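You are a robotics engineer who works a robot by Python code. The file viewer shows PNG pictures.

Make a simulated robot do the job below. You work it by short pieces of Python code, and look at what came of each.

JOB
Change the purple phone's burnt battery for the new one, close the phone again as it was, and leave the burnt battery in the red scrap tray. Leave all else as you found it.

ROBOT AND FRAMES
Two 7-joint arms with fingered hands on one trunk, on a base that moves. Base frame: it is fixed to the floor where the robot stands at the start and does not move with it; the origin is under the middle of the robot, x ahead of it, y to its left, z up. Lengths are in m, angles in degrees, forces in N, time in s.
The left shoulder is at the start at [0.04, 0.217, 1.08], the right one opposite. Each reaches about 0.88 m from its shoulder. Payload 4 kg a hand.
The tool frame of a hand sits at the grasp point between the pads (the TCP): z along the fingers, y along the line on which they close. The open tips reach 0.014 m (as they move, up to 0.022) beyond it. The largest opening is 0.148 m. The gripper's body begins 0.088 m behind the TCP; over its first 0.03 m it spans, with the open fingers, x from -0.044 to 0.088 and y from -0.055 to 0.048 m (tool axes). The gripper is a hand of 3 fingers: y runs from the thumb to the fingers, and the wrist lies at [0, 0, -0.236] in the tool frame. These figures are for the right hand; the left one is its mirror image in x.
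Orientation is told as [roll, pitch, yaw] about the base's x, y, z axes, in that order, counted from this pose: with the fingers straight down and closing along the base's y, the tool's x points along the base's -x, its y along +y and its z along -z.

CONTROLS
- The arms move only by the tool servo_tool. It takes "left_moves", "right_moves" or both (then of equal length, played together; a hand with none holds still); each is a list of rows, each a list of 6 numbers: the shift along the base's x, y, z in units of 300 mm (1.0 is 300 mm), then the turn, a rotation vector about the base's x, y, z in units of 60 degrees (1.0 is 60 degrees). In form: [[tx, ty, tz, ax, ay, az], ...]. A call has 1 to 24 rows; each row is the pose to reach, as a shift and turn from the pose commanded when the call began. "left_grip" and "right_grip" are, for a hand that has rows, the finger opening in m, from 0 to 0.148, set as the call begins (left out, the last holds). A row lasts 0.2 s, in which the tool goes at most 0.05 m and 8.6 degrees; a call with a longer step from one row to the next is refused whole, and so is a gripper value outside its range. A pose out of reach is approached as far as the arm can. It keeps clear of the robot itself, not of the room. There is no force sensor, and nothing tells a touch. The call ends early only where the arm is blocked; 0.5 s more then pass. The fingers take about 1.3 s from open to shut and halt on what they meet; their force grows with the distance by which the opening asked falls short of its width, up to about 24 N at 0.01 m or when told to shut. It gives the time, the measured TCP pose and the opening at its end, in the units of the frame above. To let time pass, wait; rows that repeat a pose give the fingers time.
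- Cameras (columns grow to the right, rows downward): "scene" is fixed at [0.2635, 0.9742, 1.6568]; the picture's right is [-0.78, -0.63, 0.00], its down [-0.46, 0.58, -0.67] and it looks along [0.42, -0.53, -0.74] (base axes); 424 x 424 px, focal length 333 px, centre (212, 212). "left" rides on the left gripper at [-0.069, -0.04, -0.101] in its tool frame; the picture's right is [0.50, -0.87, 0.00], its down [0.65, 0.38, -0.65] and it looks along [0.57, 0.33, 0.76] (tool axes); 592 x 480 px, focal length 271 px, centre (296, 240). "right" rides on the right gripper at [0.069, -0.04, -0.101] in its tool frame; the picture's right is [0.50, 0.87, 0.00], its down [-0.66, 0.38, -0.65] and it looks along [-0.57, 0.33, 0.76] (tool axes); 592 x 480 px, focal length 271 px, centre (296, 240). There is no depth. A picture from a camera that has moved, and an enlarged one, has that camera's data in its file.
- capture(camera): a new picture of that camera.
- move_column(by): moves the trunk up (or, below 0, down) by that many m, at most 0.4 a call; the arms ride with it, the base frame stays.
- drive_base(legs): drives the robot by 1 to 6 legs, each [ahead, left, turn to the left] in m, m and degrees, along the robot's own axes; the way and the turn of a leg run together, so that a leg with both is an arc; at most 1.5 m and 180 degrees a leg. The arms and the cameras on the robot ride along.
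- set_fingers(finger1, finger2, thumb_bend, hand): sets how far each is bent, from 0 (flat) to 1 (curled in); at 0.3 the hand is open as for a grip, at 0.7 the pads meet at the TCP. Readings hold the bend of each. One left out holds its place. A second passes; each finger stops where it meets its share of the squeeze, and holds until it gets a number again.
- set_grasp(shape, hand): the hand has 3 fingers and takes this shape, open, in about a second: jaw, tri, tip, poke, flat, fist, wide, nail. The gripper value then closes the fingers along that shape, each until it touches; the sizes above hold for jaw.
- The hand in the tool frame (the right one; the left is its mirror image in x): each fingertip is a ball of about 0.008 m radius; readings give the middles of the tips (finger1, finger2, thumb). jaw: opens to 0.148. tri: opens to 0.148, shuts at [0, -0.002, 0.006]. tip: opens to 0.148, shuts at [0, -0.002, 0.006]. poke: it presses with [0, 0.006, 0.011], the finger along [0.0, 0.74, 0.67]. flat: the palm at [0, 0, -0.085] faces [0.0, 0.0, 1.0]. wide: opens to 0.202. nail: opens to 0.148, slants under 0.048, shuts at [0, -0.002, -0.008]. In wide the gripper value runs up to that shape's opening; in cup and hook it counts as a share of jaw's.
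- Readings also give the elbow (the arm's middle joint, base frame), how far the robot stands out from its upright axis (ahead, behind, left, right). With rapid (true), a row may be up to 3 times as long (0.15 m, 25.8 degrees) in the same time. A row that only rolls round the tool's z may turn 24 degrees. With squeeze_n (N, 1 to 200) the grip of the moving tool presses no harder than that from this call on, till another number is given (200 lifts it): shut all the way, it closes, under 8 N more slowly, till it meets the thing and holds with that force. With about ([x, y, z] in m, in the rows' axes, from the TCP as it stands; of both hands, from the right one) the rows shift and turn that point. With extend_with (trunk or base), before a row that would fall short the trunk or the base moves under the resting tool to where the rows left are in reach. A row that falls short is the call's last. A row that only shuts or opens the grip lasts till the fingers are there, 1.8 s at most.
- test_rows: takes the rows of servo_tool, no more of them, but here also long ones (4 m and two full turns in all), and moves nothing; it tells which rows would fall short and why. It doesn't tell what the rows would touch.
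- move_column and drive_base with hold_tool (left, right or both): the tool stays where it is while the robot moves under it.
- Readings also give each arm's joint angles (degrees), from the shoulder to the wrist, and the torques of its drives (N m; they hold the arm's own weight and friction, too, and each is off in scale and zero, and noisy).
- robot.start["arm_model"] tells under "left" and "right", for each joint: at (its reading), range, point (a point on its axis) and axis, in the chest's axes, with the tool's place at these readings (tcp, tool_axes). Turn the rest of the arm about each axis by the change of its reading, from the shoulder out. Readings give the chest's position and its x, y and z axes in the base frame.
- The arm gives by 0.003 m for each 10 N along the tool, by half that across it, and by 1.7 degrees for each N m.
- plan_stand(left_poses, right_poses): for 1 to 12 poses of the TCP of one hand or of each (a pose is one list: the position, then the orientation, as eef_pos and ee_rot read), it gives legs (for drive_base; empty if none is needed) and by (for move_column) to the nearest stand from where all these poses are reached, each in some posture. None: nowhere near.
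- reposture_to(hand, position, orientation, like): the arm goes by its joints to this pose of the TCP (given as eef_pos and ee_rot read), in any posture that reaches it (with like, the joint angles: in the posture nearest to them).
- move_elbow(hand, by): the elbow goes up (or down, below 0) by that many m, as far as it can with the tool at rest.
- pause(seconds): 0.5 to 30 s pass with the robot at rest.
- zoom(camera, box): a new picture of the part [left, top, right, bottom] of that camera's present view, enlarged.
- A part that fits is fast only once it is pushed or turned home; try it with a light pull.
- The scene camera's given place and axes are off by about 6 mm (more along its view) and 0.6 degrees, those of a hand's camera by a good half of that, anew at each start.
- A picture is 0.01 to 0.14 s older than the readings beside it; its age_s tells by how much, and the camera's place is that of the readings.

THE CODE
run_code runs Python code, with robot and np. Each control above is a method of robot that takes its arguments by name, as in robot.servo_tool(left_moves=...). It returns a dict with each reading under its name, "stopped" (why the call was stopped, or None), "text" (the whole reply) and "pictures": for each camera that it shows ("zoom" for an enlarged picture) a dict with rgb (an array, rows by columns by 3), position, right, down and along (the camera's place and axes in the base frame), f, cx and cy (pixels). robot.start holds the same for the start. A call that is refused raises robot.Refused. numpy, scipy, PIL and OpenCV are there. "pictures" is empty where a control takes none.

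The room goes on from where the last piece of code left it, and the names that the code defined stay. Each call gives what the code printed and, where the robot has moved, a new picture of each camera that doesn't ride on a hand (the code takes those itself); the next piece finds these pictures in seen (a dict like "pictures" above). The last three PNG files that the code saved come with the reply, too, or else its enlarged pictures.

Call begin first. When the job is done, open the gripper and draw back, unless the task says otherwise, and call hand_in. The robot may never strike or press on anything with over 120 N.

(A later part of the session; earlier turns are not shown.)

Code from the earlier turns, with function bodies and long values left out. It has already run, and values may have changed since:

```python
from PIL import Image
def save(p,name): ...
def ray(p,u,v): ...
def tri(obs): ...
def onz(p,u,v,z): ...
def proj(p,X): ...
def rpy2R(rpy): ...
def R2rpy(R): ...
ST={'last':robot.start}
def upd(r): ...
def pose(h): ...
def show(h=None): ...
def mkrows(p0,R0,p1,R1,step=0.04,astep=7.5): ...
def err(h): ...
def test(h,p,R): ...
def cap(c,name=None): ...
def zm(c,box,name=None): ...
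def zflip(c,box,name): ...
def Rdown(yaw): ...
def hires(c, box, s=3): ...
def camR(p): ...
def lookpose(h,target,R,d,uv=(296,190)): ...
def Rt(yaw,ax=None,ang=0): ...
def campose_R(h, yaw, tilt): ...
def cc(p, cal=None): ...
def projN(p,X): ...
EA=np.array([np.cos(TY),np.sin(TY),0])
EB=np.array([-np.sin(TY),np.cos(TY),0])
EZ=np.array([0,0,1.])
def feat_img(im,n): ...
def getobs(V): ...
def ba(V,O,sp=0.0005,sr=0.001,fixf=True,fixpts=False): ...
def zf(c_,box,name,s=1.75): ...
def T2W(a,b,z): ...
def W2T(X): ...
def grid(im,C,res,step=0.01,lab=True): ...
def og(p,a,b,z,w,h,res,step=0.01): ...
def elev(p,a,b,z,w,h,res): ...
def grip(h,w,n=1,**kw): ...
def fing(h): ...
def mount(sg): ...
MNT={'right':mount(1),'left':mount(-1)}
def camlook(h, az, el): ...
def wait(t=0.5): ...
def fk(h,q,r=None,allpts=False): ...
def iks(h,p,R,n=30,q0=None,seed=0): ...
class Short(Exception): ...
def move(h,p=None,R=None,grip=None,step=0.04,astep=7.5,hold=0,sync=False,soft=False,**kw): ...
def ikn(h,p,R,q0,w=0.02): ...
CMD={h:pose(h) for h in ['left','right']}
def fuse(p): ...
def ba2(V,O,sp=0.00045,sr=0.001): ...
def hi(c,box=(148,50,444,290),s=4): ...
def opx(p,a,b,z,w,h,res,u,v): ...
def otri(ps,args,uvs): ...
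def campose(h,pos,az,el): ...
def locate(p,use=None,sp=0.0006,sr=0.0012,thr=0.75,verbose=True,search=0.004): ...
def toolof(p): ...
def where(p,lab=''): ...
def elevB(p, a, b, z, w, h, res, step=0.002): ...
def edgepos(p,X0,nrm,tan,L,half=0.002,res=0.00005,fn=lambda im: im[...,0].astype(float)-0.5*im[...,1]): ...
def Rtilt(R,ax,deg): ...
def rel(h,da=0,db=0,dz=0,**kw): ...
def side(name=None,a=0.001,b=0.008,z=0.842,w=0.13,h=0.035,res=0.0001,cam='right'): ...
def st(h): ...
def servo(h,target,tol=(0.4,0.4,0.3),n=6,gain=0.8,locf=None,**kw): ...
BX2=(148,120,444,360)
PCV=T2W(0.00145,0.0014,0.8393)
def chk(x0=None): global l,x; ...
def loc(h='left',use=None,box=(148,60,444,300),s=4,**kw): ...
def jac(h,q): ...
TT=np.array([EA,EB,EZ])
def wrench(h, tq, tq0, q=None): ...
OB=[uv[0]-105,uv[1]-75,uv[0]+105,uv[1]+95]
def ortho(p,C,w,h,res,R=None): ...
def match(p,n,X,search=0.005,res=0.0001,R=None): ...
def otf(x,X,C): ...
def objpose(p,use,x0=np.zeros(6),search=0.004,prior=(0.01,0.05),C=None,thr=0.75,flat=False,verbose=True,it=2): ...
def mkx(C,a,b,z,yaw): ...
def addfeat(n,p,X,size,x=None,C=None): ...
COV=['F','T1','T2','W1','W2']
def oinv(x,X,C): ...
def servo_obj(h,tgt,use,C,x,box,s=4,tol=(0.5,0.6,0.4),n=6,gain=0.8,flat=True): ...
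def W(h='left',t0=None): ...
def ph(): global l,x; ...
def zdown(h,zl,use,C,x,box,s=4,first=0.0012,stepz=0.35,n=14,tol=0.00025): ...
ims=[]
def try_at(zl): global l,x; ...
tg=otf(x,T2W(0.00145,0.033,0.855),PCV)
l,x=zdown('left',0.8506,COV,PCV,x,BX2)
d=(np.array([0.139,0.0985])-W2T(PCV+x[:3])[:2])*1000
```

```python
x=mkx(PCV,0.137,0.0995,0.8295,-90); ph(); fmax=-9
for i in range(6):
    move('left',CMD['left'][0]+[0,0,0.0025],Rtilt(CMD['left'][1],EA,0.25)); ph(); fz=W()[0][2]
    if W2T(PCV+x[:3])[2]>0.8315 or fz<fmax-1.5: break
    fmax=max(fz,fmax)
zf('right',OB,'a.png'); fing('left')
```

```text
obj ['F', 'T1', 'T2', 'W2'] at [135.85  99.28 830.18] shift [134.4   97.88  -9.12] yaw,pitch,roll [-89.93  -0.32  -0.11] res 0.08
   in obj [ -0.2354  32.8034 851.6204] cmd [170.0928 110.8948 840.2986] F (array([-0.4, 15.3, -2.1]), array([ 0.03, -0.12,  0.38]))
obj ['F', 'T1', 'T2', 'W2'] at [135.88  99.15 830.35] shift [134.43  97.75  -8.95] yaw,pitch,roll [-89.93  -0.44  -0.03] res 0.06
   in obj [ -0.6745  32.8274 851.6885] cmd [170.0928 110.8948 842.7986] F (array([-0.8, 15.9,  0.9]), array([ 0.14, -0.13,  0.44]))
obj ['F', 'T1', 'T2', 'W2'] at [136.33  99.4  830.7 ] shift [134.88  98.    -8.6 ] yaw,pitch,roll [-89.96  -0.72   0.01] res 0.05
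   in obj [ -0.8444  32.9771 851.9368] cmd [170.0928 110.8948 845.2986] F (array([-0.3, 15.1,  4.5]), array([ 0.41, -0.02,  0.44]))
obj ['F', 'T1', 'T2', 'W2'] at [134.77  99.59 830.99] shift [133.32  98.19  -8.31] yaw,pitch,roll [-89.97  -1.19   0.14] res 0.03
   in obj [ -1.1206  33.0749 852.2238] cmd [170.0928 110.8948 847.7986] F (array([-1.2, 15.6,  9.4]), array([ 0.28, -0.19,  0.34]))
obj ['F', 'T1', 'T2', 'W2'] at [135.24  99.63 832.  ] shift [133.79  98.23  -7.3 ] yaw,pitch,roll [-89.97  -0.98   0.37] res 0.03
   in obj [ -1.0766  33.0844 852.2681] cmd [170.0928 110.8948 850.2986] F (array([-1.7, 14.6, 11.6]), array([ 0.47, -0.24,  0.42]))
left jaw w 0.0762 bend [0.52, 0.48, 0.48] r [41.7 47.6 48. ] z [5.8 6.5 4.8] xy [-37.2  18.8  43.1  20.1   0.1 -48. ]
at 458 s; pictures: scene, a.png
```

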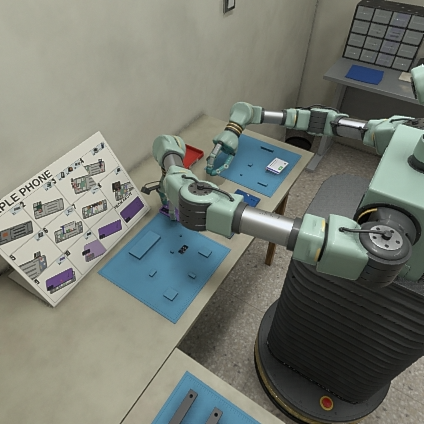

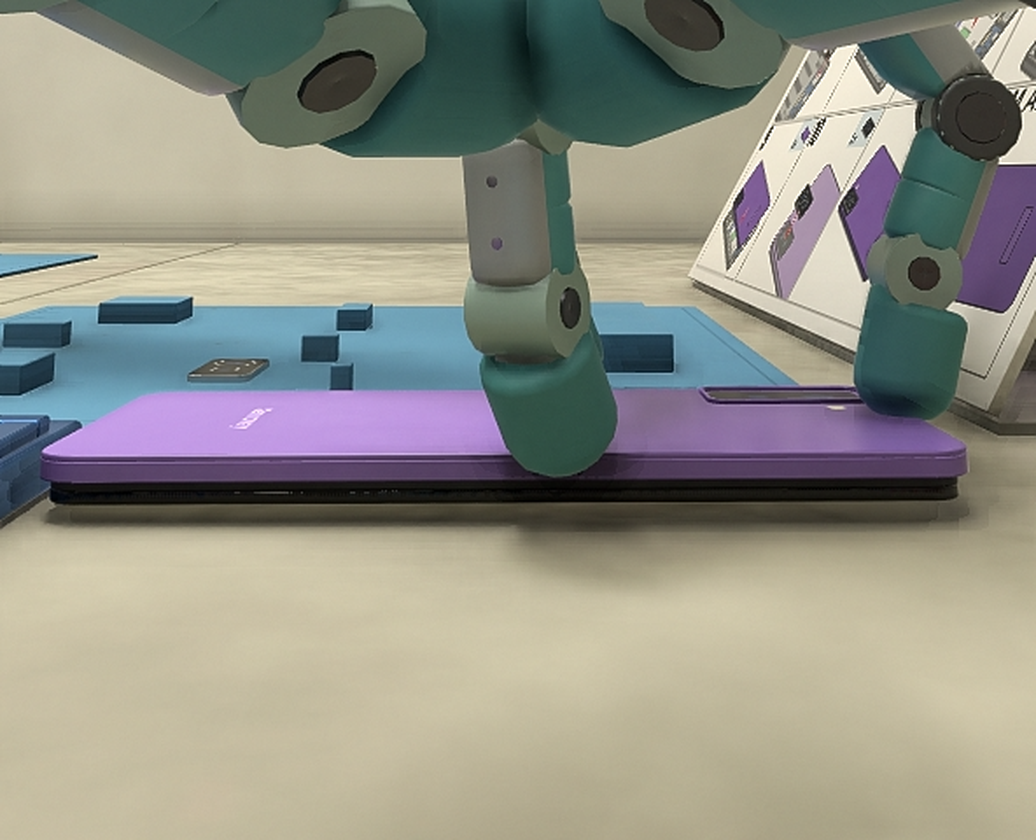

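```python
move('left',T2W(0.1701,0.108,0.8435),Rdown(96.1),step=0.004); move('left',T2W(0.171,0.098,0.8420),step=0.004); ph(); grip('left',0.10,1); rel('left',0,0,10,step=0.01); wait()
l=hi('left',BX2,4); x=objpose(l,COV,x,C=PCV,flat=True)
zf('right',OB,'a.png');
```

```text
obj ['F', 'T1', 'T2', 'W2'] at [135.08  96.92 829.86] shift [133.63  95.52  -9.44] yaw,pitch,roll [-90.43  -0.21   0.06] res 0.11
   in obj [  0.1567  34.816  852.3126] cmd [171.  98. 842.] F (array([ 2.3, -1.4, -1.8]), array([0.  , 0.21, 0.07]))
obj ['F', 'T1', 'T2', 'W2'] at [135.79  96.54 828.35] shift [134.34  95.14 -10.95] yaw,pitch,roll [-90.5  -0.    0. ] res 0.09
at 462 s; pictures: scene, a.png
```

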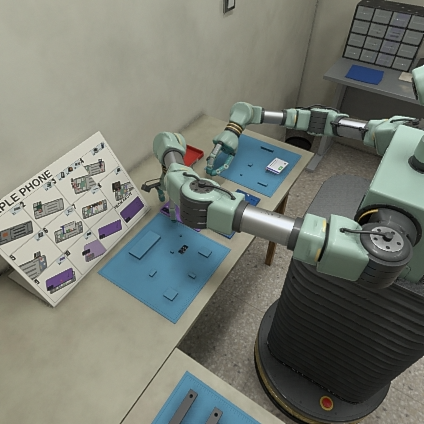

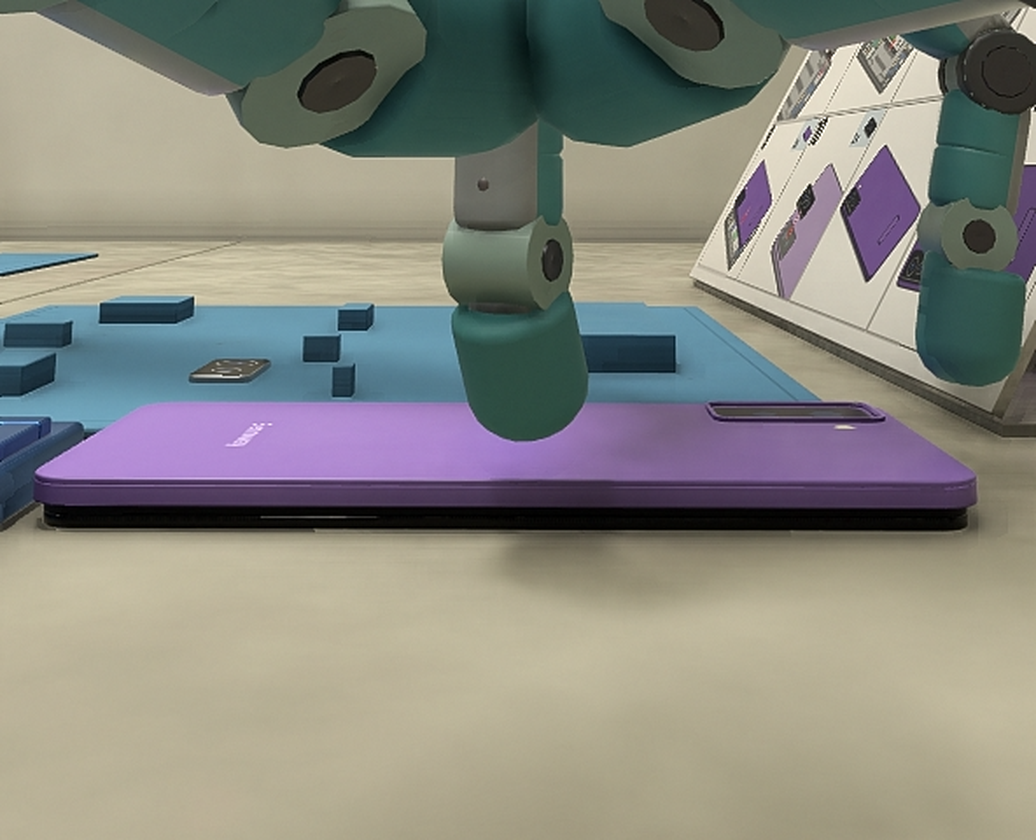

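```python
RS=Rtilt(Rdown(96.1-0.4),EB,1.25)
tg=otf(x,T2W(0.00145,0.035,0.858),PCV); move('left',tg,RS,grip=0.092,step=0.005,hold=3); wait()
l,x=zdown('left',0.8531,COV,PCV,x,BX2); TQ1=ST['last']['left_joint torques']
grip('left',0.064,1,squeeze_n=14); fing('left'); ph()
d=(np.array([0.1365,0.099])-W2T(PCV+x[:3])[:2])*1000
move('left',CMD['left'][0]+TT.T@np.array([d[0],d[1],0])/1000,Rtilt(CMD['left'][1],EZ,0.4),step=0.004); x[:3]+=TT.T@np.array([d[0],d[1],0])/1000; ph()
for i in range(4):
    rel('left',0,2,0); ph()
    if W()[0][1]>7: break
fing('left'); zf('right',OB,'a.png');
```

```text
in obj [  0.93  35.04 853.31] steps 1
left jaw w 0.0637 bend [0.53, 0.53, 0.53] r [38.7 39.2 40. ] z [4.7 4.9 5.3] xy [-33.5  19.4  34.1  19.4  -0.3 -40. ]
obj ['F', 'T1', 'T2', 'W2'] at [131.98  98.85 829.58] shift [130.53  97.45  -9.72] yaw,pitch,roll [-90.63  -0.15  -0.14] res 0.26
   in obj [  2.7074  38.3147 854.0099] cmd [169.3888  96.2468 843.4496] F (array([ 0.5,  0.5, -0.7]), array([-0.17, -0.06,  0.03]))
obj: nothing matched
   in obj [  3.4909  36.868  854.2136] cmd [173.9113  96.3968 843.4496] F (array([ 2.2, -0.2, -3.7]), array([0.02, 0.22, 0.04]))
obj ['F', 'T2', 'W1'] at [132.63  98.94 828.77] shift [131.18  97.54 -10.53] yaw,pitch,roll [-90.61  -0.03   0.  ] res 0.01
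   in obj [  1.091   42.4419 853.4402] cmd [173.9113  98.3968 843.4496] F (array([ 0.8,  0. , -0.8]), array([-0.05,  0.24, -0.02]))
obj ['F', 'T2', 'W1', 'W2'] at [132.16  97.96 829.7 ] shift [130.71  96.56  -9.6 ] yaw,pitch,roll [-90.65  -0.32  -0.07] res 0.23
   in obj [ -0.1763  42.7188 853.5878] cmd [173.9113 100.3968 843.4496] F (array([-0.5,  1. , -0.8]), array([-0.23, -0.08, -0.03]))
obj ['F', 'T1', 'T2', 'W1', 'W2'] at [132.62  98.71 829.49] shift [131.17  97.31  -9.81] yaw,pitch,roll [-90.15  -0.27  -0.09] res 0.42
   in obj [ -1.8291  42.5776 853.5359] cmd [173.9113 102.3968 843.4496] F (array([-0.4,  1.3, -0.8]), array([-0.23, -0.05, -0.01]))
obj ['F', 'T1', 'T2', 'W1', 'W2'] at [132.17  99.27 828.59] shift [130.72  97.87 -10.71] yaw,pitch,roll [-90.14  -0.16  -0.1 ] res 0.24
   in obj [ -4.29    42.9948 853.3624] cmd [173.9113 104.3968 843.4496] F (array([ 0.8,  1.6, -1.1]), array([-0.29,  0.2 , -0.01]))
left jaw w 0.0643 bend [0.53, 0.53, 0.53] r [40.3 40.5 40. ] z [5.7 5.1 6. ] xy [-35.   19.9  35.2  20.1  -0.6 -40. ]
at 470 s; pictures: scene, a.png
```

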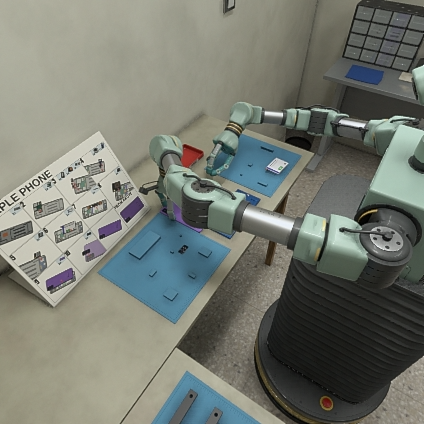

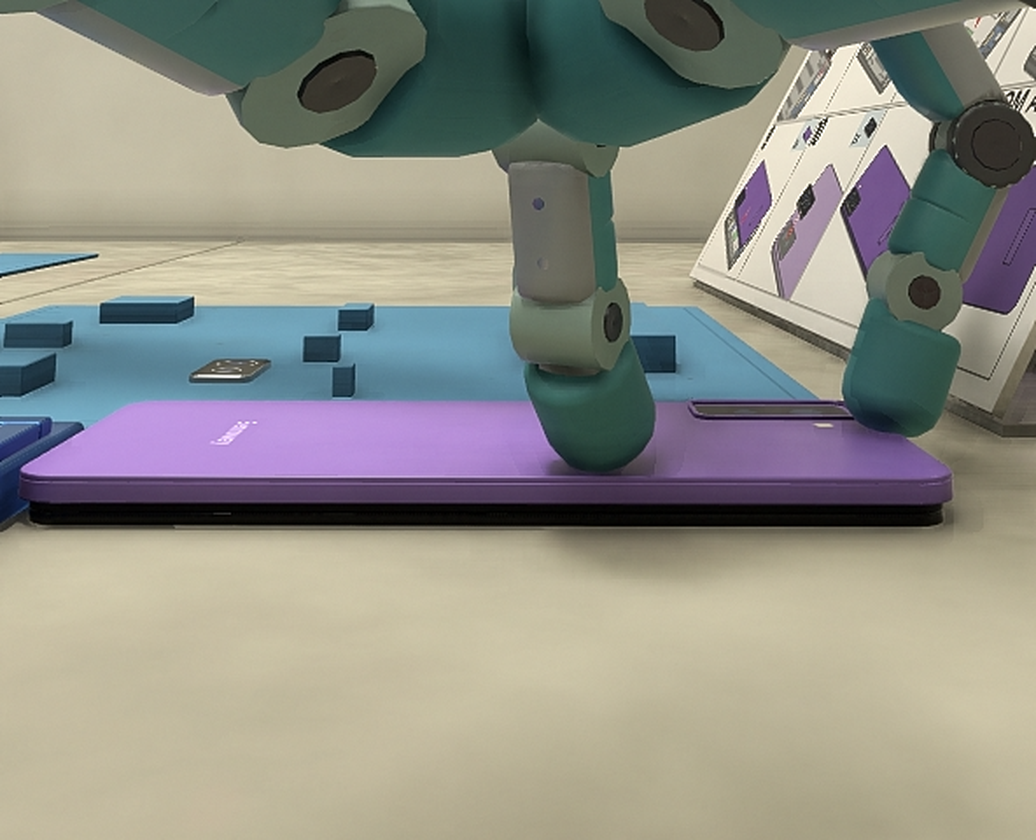

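```python
move('left',CMD['left'][0]+[0,0,0.005],grip=0.094,hold=4)
RS=Rtilt(Rdown(96.1-0.1),EB,0.5)
tg=otf(x,T2W(0.00145,0.035,0.857),PCV); move('left',tg,RS,step=0.005,hold=1); wait()
l,x=zdown('left',0.8523,COV,PCV,x,BX2,stepz=0.3,first=0.0016); TQ1=ST['last']['left_joint torques']
grip('left',0.064,1,squeeze_n=14); fing('left'); ph(); print(ST['last']['left_grip_width'])
```

```text
in obj [  0.66  34.35 852.41] steps 6
left jaw w 0.0763 bend [0.5, 0.49, 0.5] r [46.  46.8 45.4] z [6.3 6.1 6.1] xy [-40.3  22.2  41.3  22.   -0.2 -45.4]
obj ['F', 'T1', 'T2', 'W2'] at [131.47  99.87 829.57] shift [130.02  98.47  -9.73] yaw,pitch,roll [-89.99  -0.12  -0.01] res 0.09
   in obj [  1.1805  35.4262 852.6768] cmd [165.8023  99.2332 843.0093] F (array([-2.7,  0.8,  0.1]), array([ 0.03,  0.  , -0.  ]))
0.0763
at 480 s; pictures: scene, 1388_zoom.png, 1389_zoom.png, 1390_zoom.png
```

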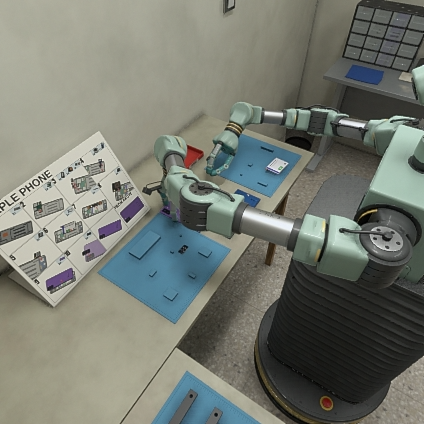

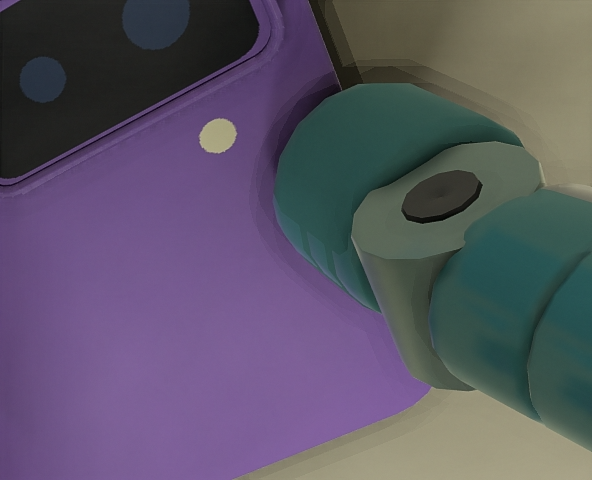

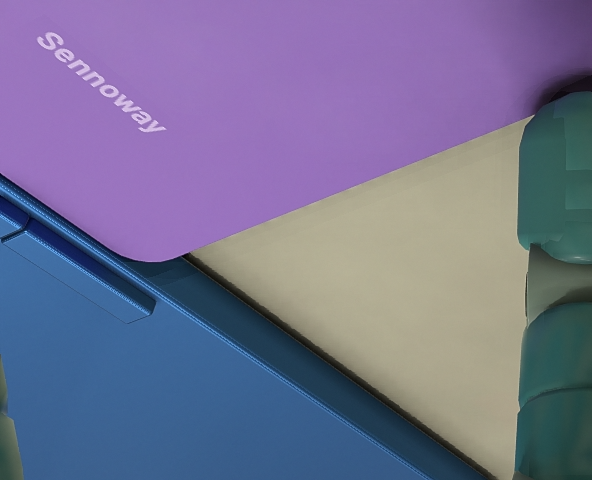

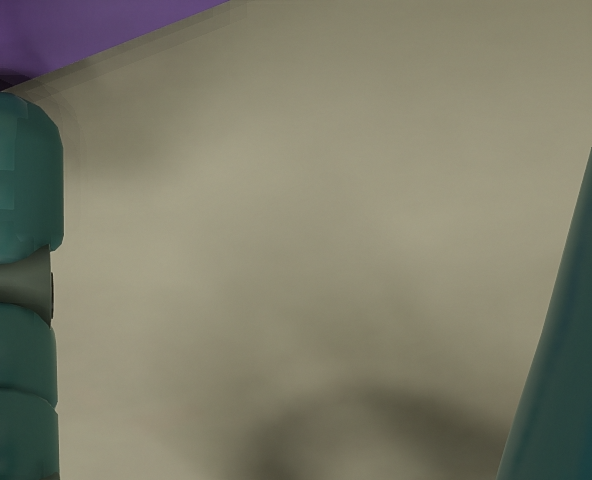

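```python
rel('left',4,0,0,step=0.004); x[:3]+=EA*0.003; ph()
for i in range(4):
    rel('left',0,2,0); ph()
    if W()[0][1]>7.5: break
fmax=-9
for i in range(6):
    move('left',CMD['left'][0]+[0,0,0.002],Rtilt(CMD['left'][1],EA,0.25)); ph(); fz=W()[0][2]
    if W2T(PCV+x[:3])[2]>0.8315 or fz<fmax-1.5: break
    fmax=max(fz,fmax)
zf('right',OB,'a.png'); fing('left')
```

```text
obj ['F', 'T1', 'T2', 'W1', 'W2'] at [131.14  98.97 829.36] shift [129.69  97.57  -9.94] yaw,pitch,roll [-90.1    0.04   0.06] res 2.52
   in obj [  1.0884  38.188  852.6118] cmd [169.8023  99.2332 843.0093] F (array([-1. ,  0.6,  1.5]), array([ 0.03, -0.04, -0.01]))
obj ['F', 'T1', 'T2', 'W1', 'W2'] at [131.2   98.96 829.46] shift [129.75  97.56  -9.84] yaw,pitch,roll [-90.03  -0.03   0.14] res 1.1
   in obj [  1.0188  38.3923 852.5696] cmd [169.8023 101.2332 843.0093] F (array([0.1, 2.4, 1.3]), array([-0.23, -0.03,  0.  ]))
obj ['F', 'T1', 'T2', 'W1', 'W2'] at [130.62  98.99 829.85] shift [129.17  97.59  -9.45] yaw,pitch,roll [-89.96  -0.19   0.  ] res 0.32
   in obj [  0.7766  38.6342 852.4841] cmd [169.8023 103.2332 843.0093] F (array([-0.9,  5.4,  0.6]), array([-0.1 , -0.24,  0.06]))
obj ['F', 'T1', 'T2', 'W1', 'W2'] at [131.11  99.38 829.96] shift [129.66  97.98  -9.34] yaw,pitch,roll [-89.96  -0.06   0.04] res 0.17
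   in obj [ -0.3181  38.5493 852.6294] cmd [169.8023 105.2332 843.0093] F (array([-2.4,  6.7,  0.6]), array([-0.01, -0.41,  0.15]))
obj ['F', 'T1', 'T2', 'W1', 'W2'] at [131.12  98.65 829.26] shift [129.67  97.25 -10.04] yaw,pitch,roll [-90.    -0.13   0.03] res 0.08
   in obj [ -1.7391  38.6059 852.7901] cmd [169.8023 107.2332 843.0093] F (array([-2.8,  8.5,  2.4]), array([ 0.01, -0.36,  0.11]))
obj ['T1', 'T2', 'W1', 'W2'] at [132.2   99.72 830.24] shift [130.75  98.32  -9.06] yaw,pitch,roll [-90.03  -1.09  -0.14] res 0.09
   in obj [ -2.3133  36.7799 854.2676] cmd [169.8023 107.2332 845.0093] F (array([2.4, 5.5, 4.5]), array([ 0.12, -0.04, -0.09]))
obj ['F', 'T1', 'T2', 'W2'] at [133.06  98.85 832.94] shift [131.61  97.45  -6.36] yaw,pitch,roll [-90.    -3.85  -0.08] res 0.2
   in obj [  1.1733  37.3065 855.7339] cmd [169.8023 107.2332 847.0093] F (array([-0.7, 10.8,  0.5]), array([ 0.19,  0.05, -0.25]))
left jaw w 0.0661 bend [0.53, 0.49, 0.53] r [40.5 45.  39.2] z [6.3 6.3 5.5] xy [-35.2  20.1  40.3  20.1   0.8 -39.2]
at 484 s; pictures: scene, a.png
```

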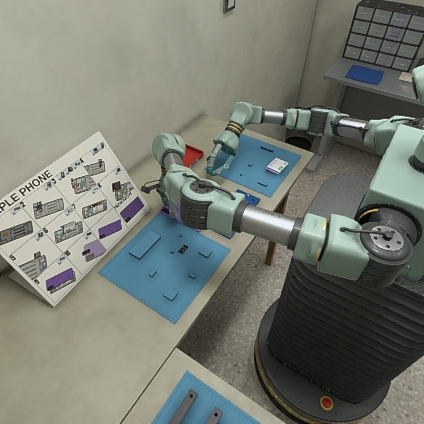

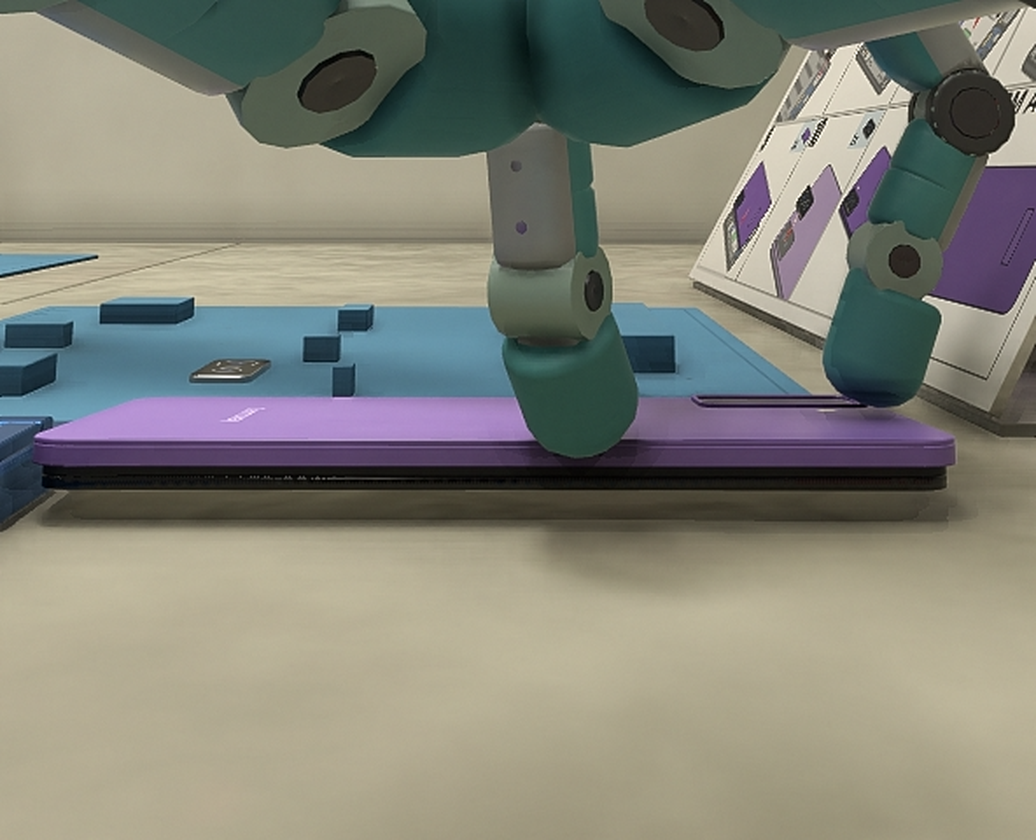

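```python
move('left',T2W(0.1698,0.104,0.8425),Rtilt(Rdown(96),EB,0.5),step=0.002); move('left',T2W(0.1698,0.100,0.8425),step=0.002); grip('left',0.10,1); rel('left',0,0,10,step=0.01); wait()
l=hi('left',BX2,4); x=objpose(l,COV,mkx(PCV,0.132,0.099,0.8295,-90),C=PCV,flat=True)
zf('right',OB,'a.png');
```

```text
obj ['F', 'T1', 'T2', 'W1', 'W2'] at [132.24  95.11 829.21] shift [130.79  93.71 -10.09] yaw,pitch,roll [-91.23  -0.    -0.  ] res 0.23
at 489 s; pictures: scene, a.png
```

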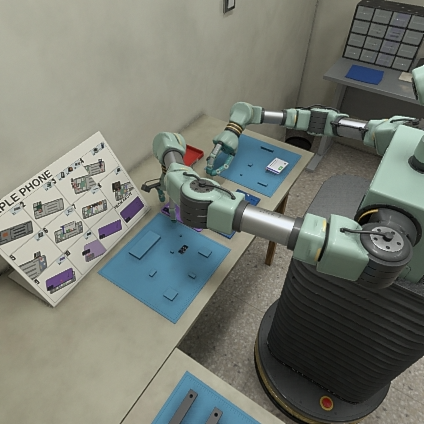

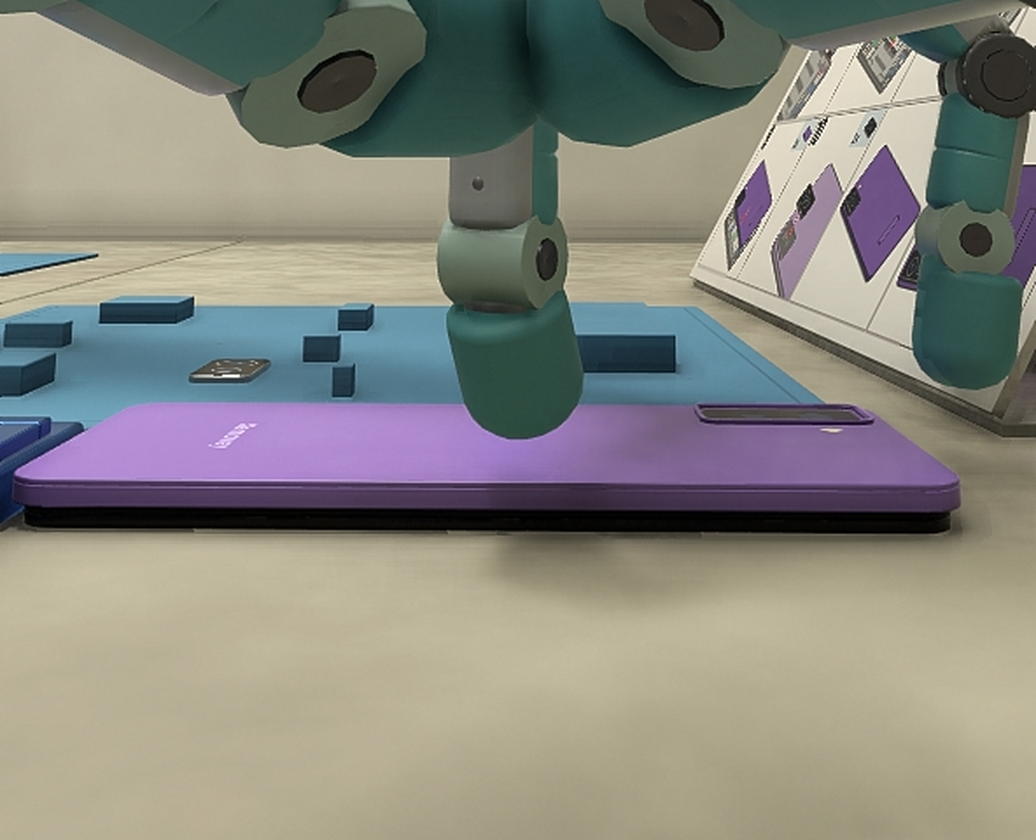

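```python
move('left',T2W(0.14,0.12,0.95),Rdown(110),grip=0.148)
move('right',T2W(0.0,-0.22,0.98),camlook('right',96,35))
R=camlook('left',6,25) if 0 else camlook('left',330,25)
move('left',T2W(0.02,0.33,1.03),Rdown(170)); show('left')
R=camlook('left',6,22); p=T2W(0.0,0.33,1.04)-R@MNT['left'][0]; print(W2T(p),R2rpy(R)); print(ikn('left',p,R,np.array(ST['last']['left_joint angles'])))
```

```text
left [0.6744, 0.6621, 1.0294] [0.5, -0.1, 169.8] w 0.147 q [109.0, 56.8, -94.1, 98.7, -120.9, 124.0, 72.5] stop None t 495.5
[0.117  0.33   0.9866] [  14.4238   23.3366 -141.0054]
(array([  87.6807,   58.9393,  -76.4877,  103.8126, -137.0588,   97.989 ,  133.7781]), np.float64(0.011753079630463324))
at 496 s; pictures: scene
```

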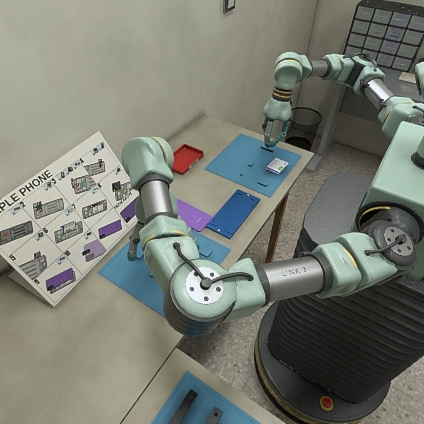

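```python
R=camlook('left',6,8); p=T2W(0.03,0.38,1.02)-R@MNT['left'][0]; print(W2T(p))
move('left',p,R); wait(); show('left')
B=hires('left',(99,0,493,320),3); Image.fromarray(B['rgb'][::-1,::-1]).save('a.png')
```

```text
[0.1565 0.38   0.9965]
left [0.8069, 0.7276, 0.9944] [23.8, 34.7, -136.6] w 0.1471 q [81.8, 65.0, -72.7, 103.0, -138.9, 79.2, 137.0] stop None t 498.4
at 498 s; pictures: scene, a.png
```

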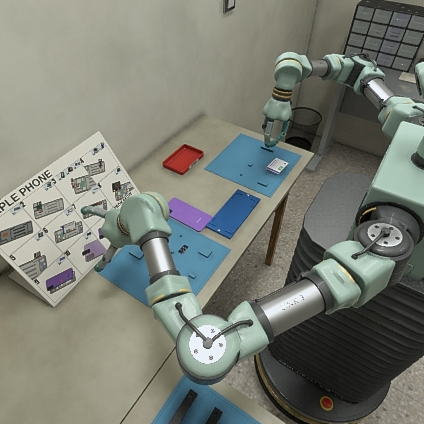

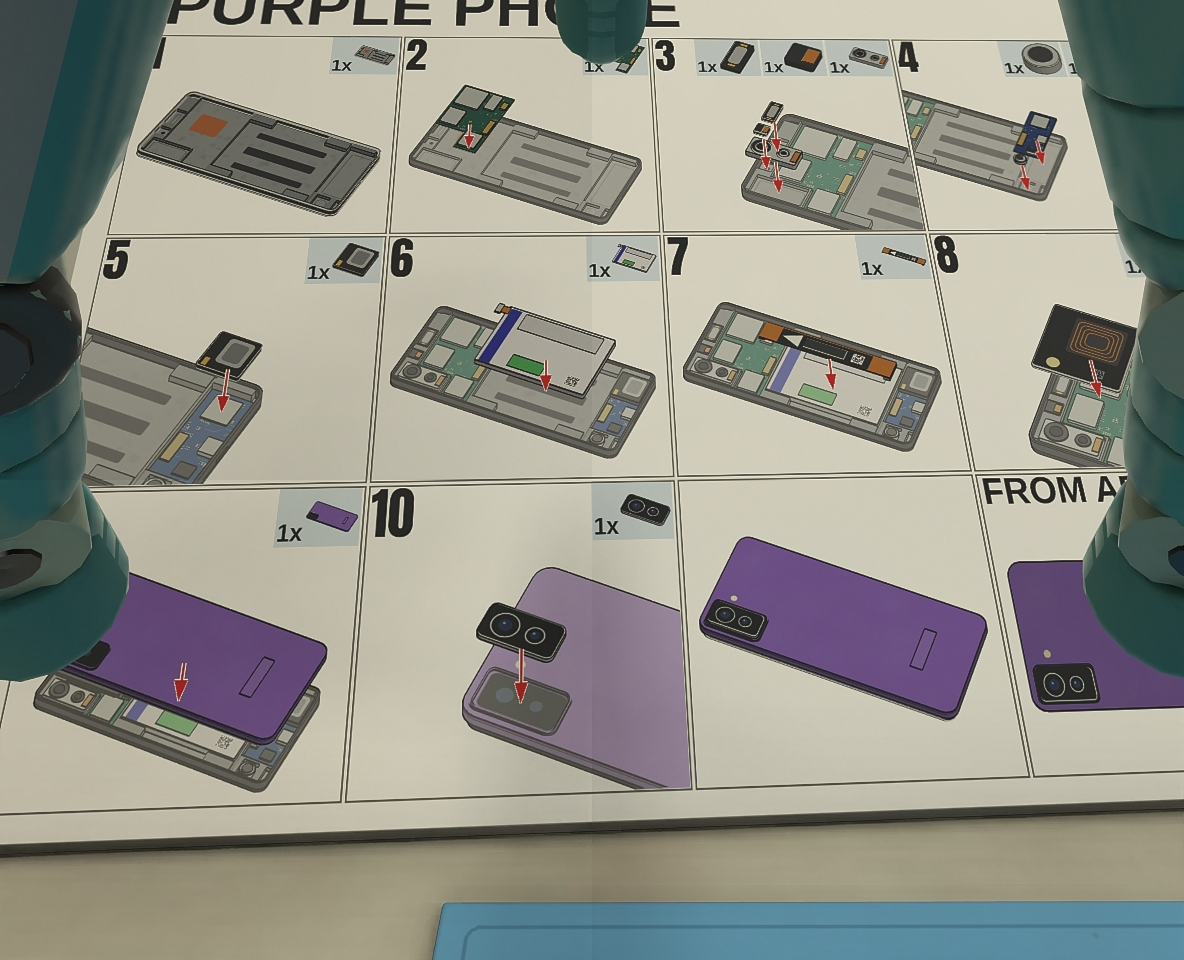

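```python
def bz(x0,y0,x1,y1,name):
    f=lambda X,Y:(99+(1184-X)/3,(960-Y)/3)
    u1,v1=f(x0,y0); u0,v0=f(x1,y1); zf('left',[u0,v0,u1,v1],name)
bz(110,50,400,285,'a.png'); bz(60,580,350,815,'b.png'); bz(670,260,960,495,'c.png')
```

```text
at 498 s; pictures: a.png, b.png, c.png
```

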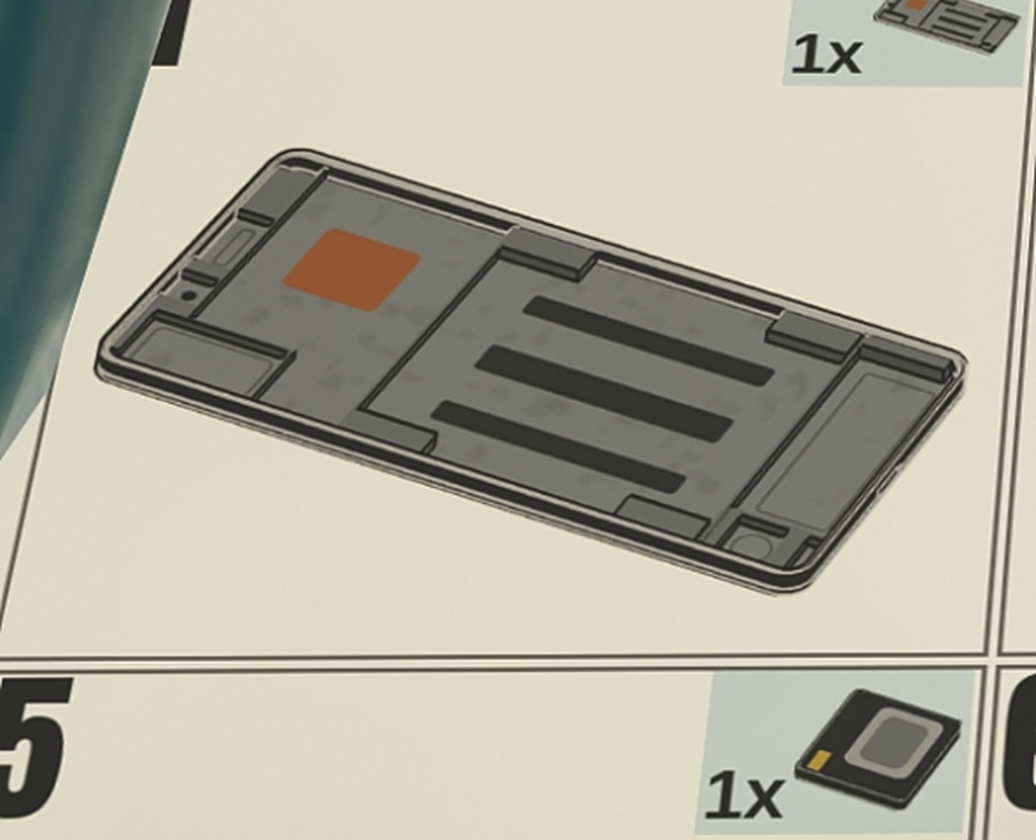

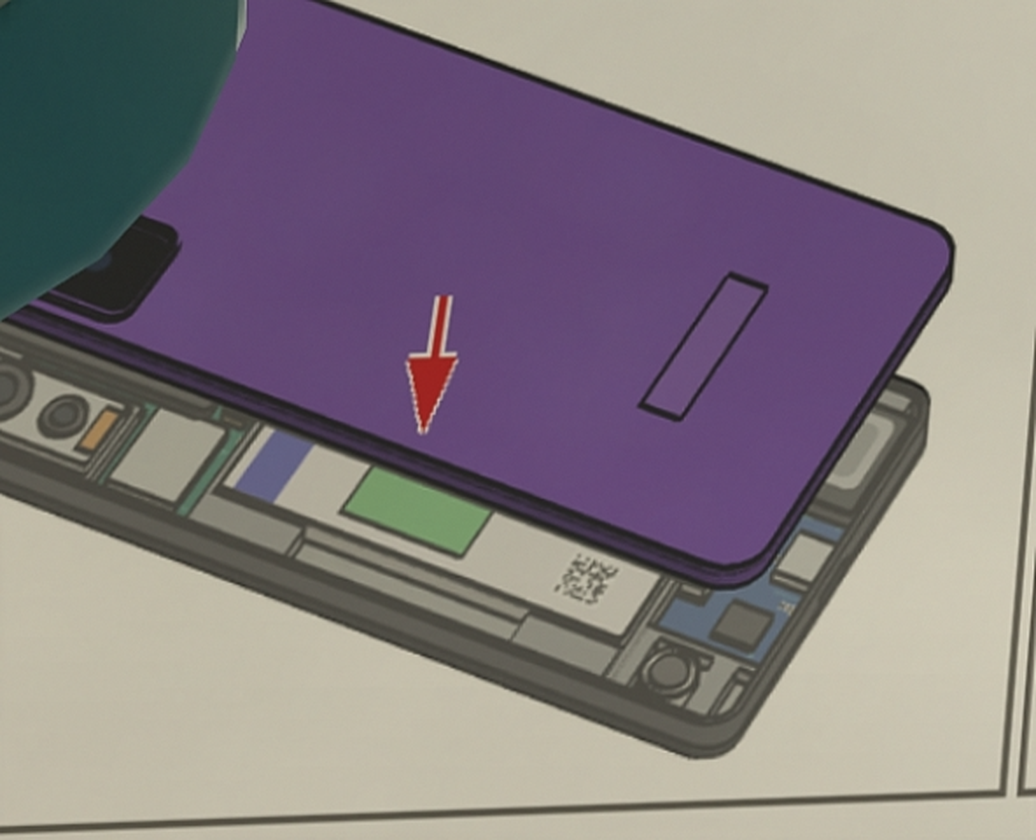

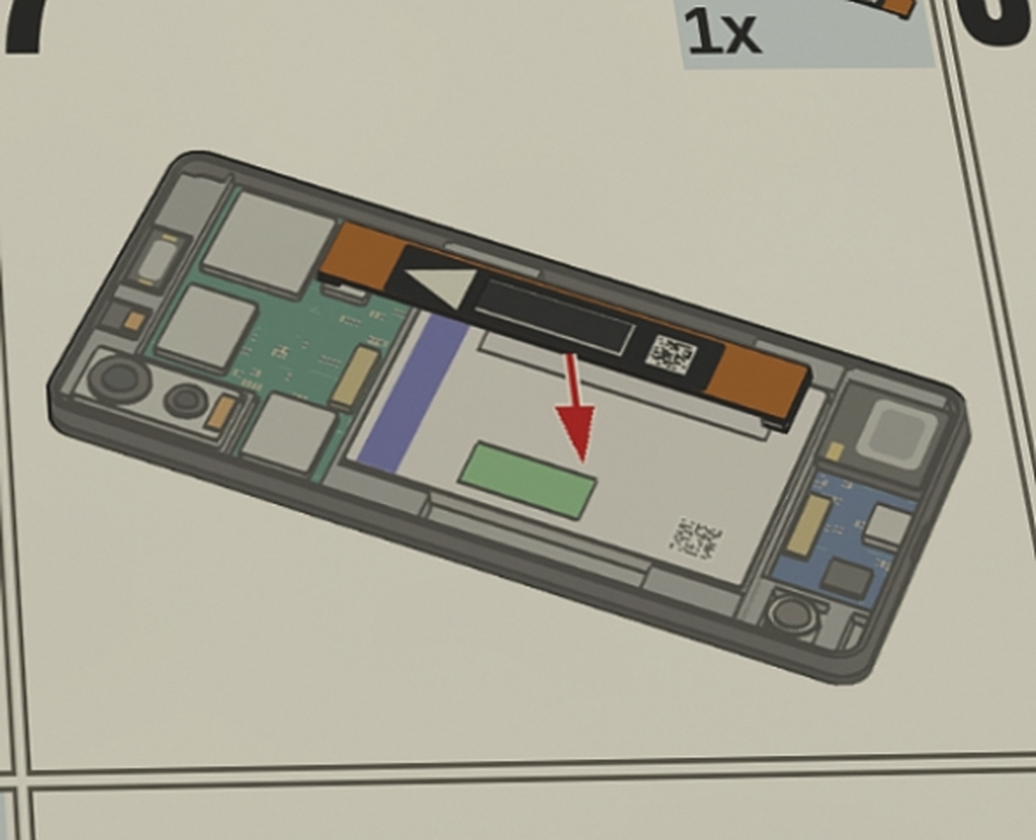

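```python
move('left',T2W(0.02,0.36,1.06),Rdown(170)); move('left',T2W(-0.06,0.42,1.10),Rdown(60)); move('left',T2W(-0.08,0.45,1.10),camlook('left',140,25),soft=True); wait(); show('left')
B=hires('left',(99,0,493,320),3); Image.fromarray(B['rgb'][::-1,::-1]).save('a.png')
```

```text
left [0.5643, 0.7719, 1.0998] [12.9, 20.7, -7.8] w 0.1471 q [147.0, 54.2, -141.4, 98.0, -122.9, 139.8, -133.4] stop None t 507.4
at 507 s; pictures: scene, a.png
```

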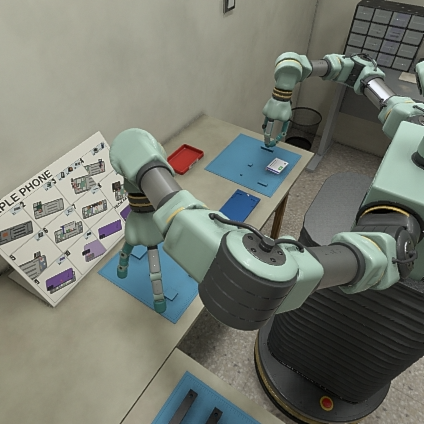

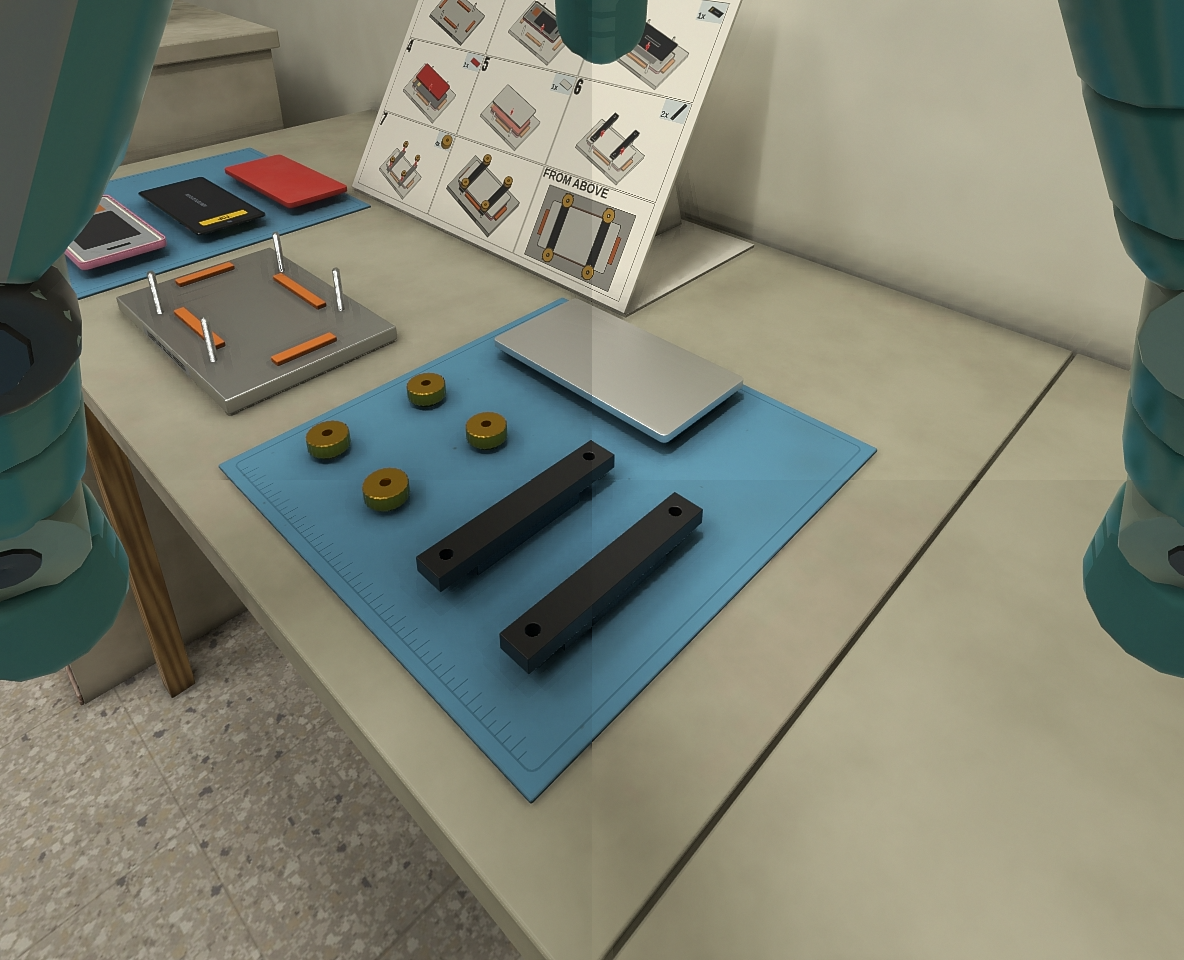

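```python
move('left',T2W(-0.04,0.40,1.08),Rdown(40)); move('left',T2W(0.06,0.20,0.98),Rdown(96)); show('left')
pO,RO=campose('right',T2W(0.11,-0.19,0.880),96,-11); move('right',pO+[0,0,0.05],RO); move('right',pO,RO); wait()
c0=cap('right'); uv=projN(c0,T2W(0.137,0.06,0.83)); OB=[uv[0]-105,uv[1]-75,uv[0]+105,uv[1]+95]
RS=Rtilt(Rdown(96.1-1.2),EB,-2.5)
tg=otf(x,T2W(0.00145,-0.026,0.875),PCV); move('left',tg,RS,grip=0.098,step=0.03,hold=3); wait(); show('left')
BX3=(148,20,444,260)
l=hi('left',BX3,4); x=objpose(l,COV,x,C=PCV,flat=True); Image.fromarray(l['rgb'][::-1,::-1]).save('b.png')
```

```text
left [0.729, 0.5371, 0.9807] [0.5, -0.2, 96.1] w 0.1471 q [102.3, 39.5, -95.0, 96.0, -117.1, 112.5, 18.9] stop None t 511.6
left [0.7831, 0.437, 0.8642] [-2.3, 0.0, 94.9] w 0.0974 q [87.8, 23.8, -93.8, 85.3, -125.1, 101.0, 28.8] stop None t 518.4
obj ['T1', 'T2', 'W2'] at [131.88  95.25 828.64] shift [130.43  93.85 -10.66] yaw,pitch,roll [-91.28  -0.    -0.  ] res 0.06
at 518 s; pictures: scene, b.png
```

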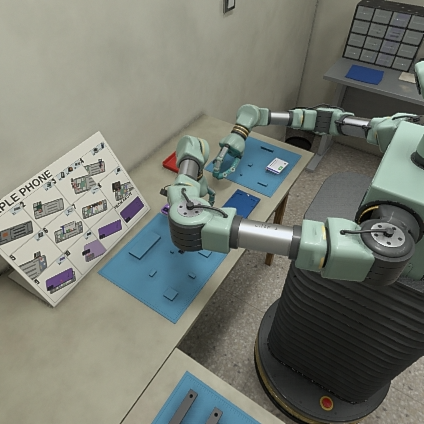

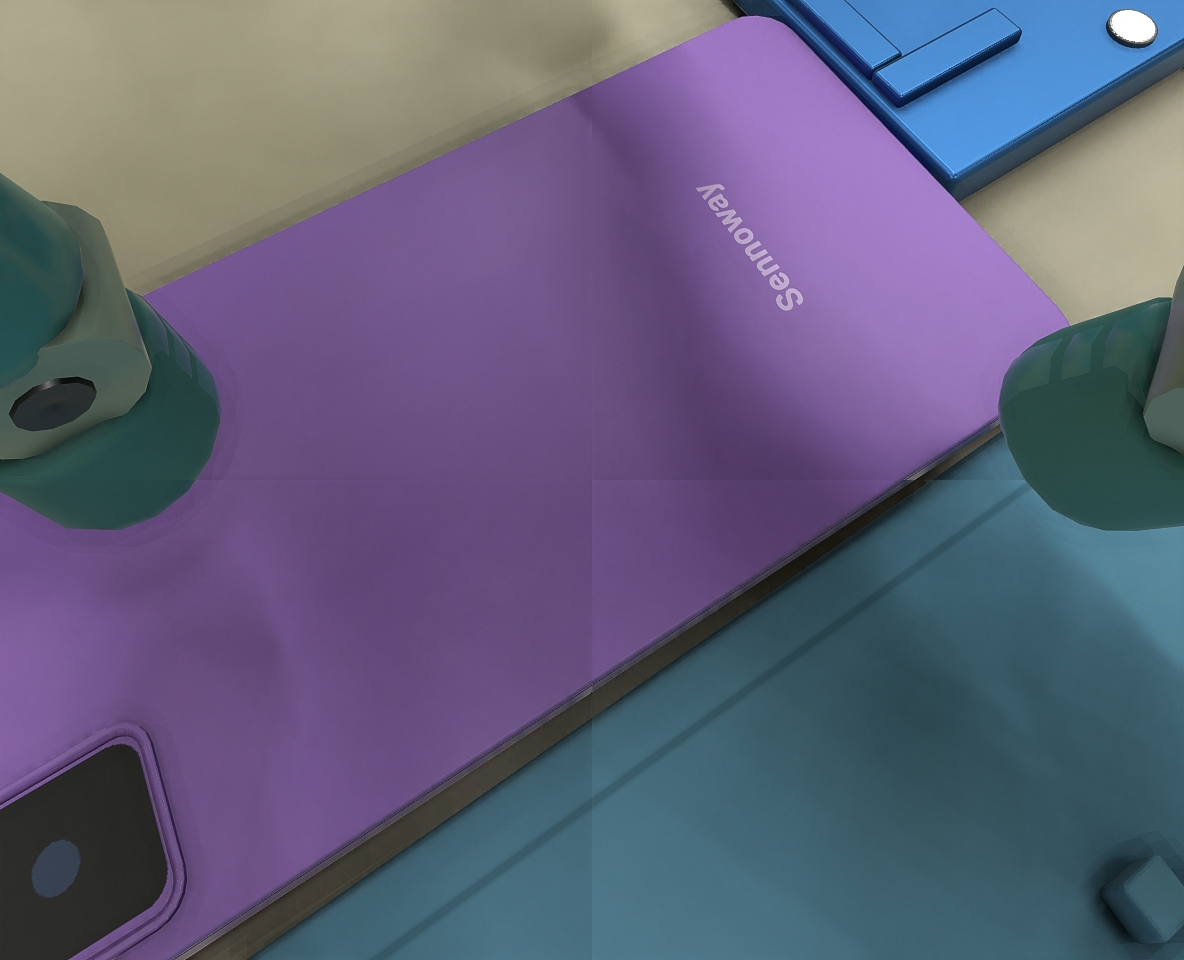

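```python
print(x)
st('left'); st('right')
```

```text
[ 0.1199  0.107  -0.0107 -0.     -0.     -1.5932]
left tcp [103.6  94.7 864.2] cmd [104.8  95.7 864.9] rot [-2.3, 0.0, 94.9] bend [0.44, 0.44, 0.45] tips [[75.6, 144.1, 857.2], [75.9, 45.8, 857.6], [160.5, 94.0, 860.7]] tq [18.54, 0.16, 6.41, 0.72, 0.07, -0.17, -0.18]
right tcp [109.9 -64.2 900.2] cmd [110.  -62.8 899. ] rot [40.7, -48.8, 46.9] bend [0.71, 0.71, 0.7] tips [[105.0, -60.0, 895.3], [110.1, -56.5, 902.8], [115.0, -61.3, 895.4]] tq [18.84, 1.23, 6.61, 3.62, 0.64, -0.14, -0.01]
at 518 s; pictures: none, as the robot has not moved
```

```python
s=cap('scene'); save(s,'s.png') if False else None
Image.fromarray(s['rgb']).resize((848,848),Image.LANCZOS).save('s.png')
l0=cap('left'); Image.fromarray(l0['rgb']).resize((1184,960),Image.LANCZOS).save('l.png')
z=zf('right',OB,'a.png')
print(OB)
```

```text
[np.float64(160.0537784583605), np.float64(53.394478987731304), np.float64(370.0537784583605), np.float64(223.3944789877313)]
at 518 s; pictures: s.png, l.png, a.png
```

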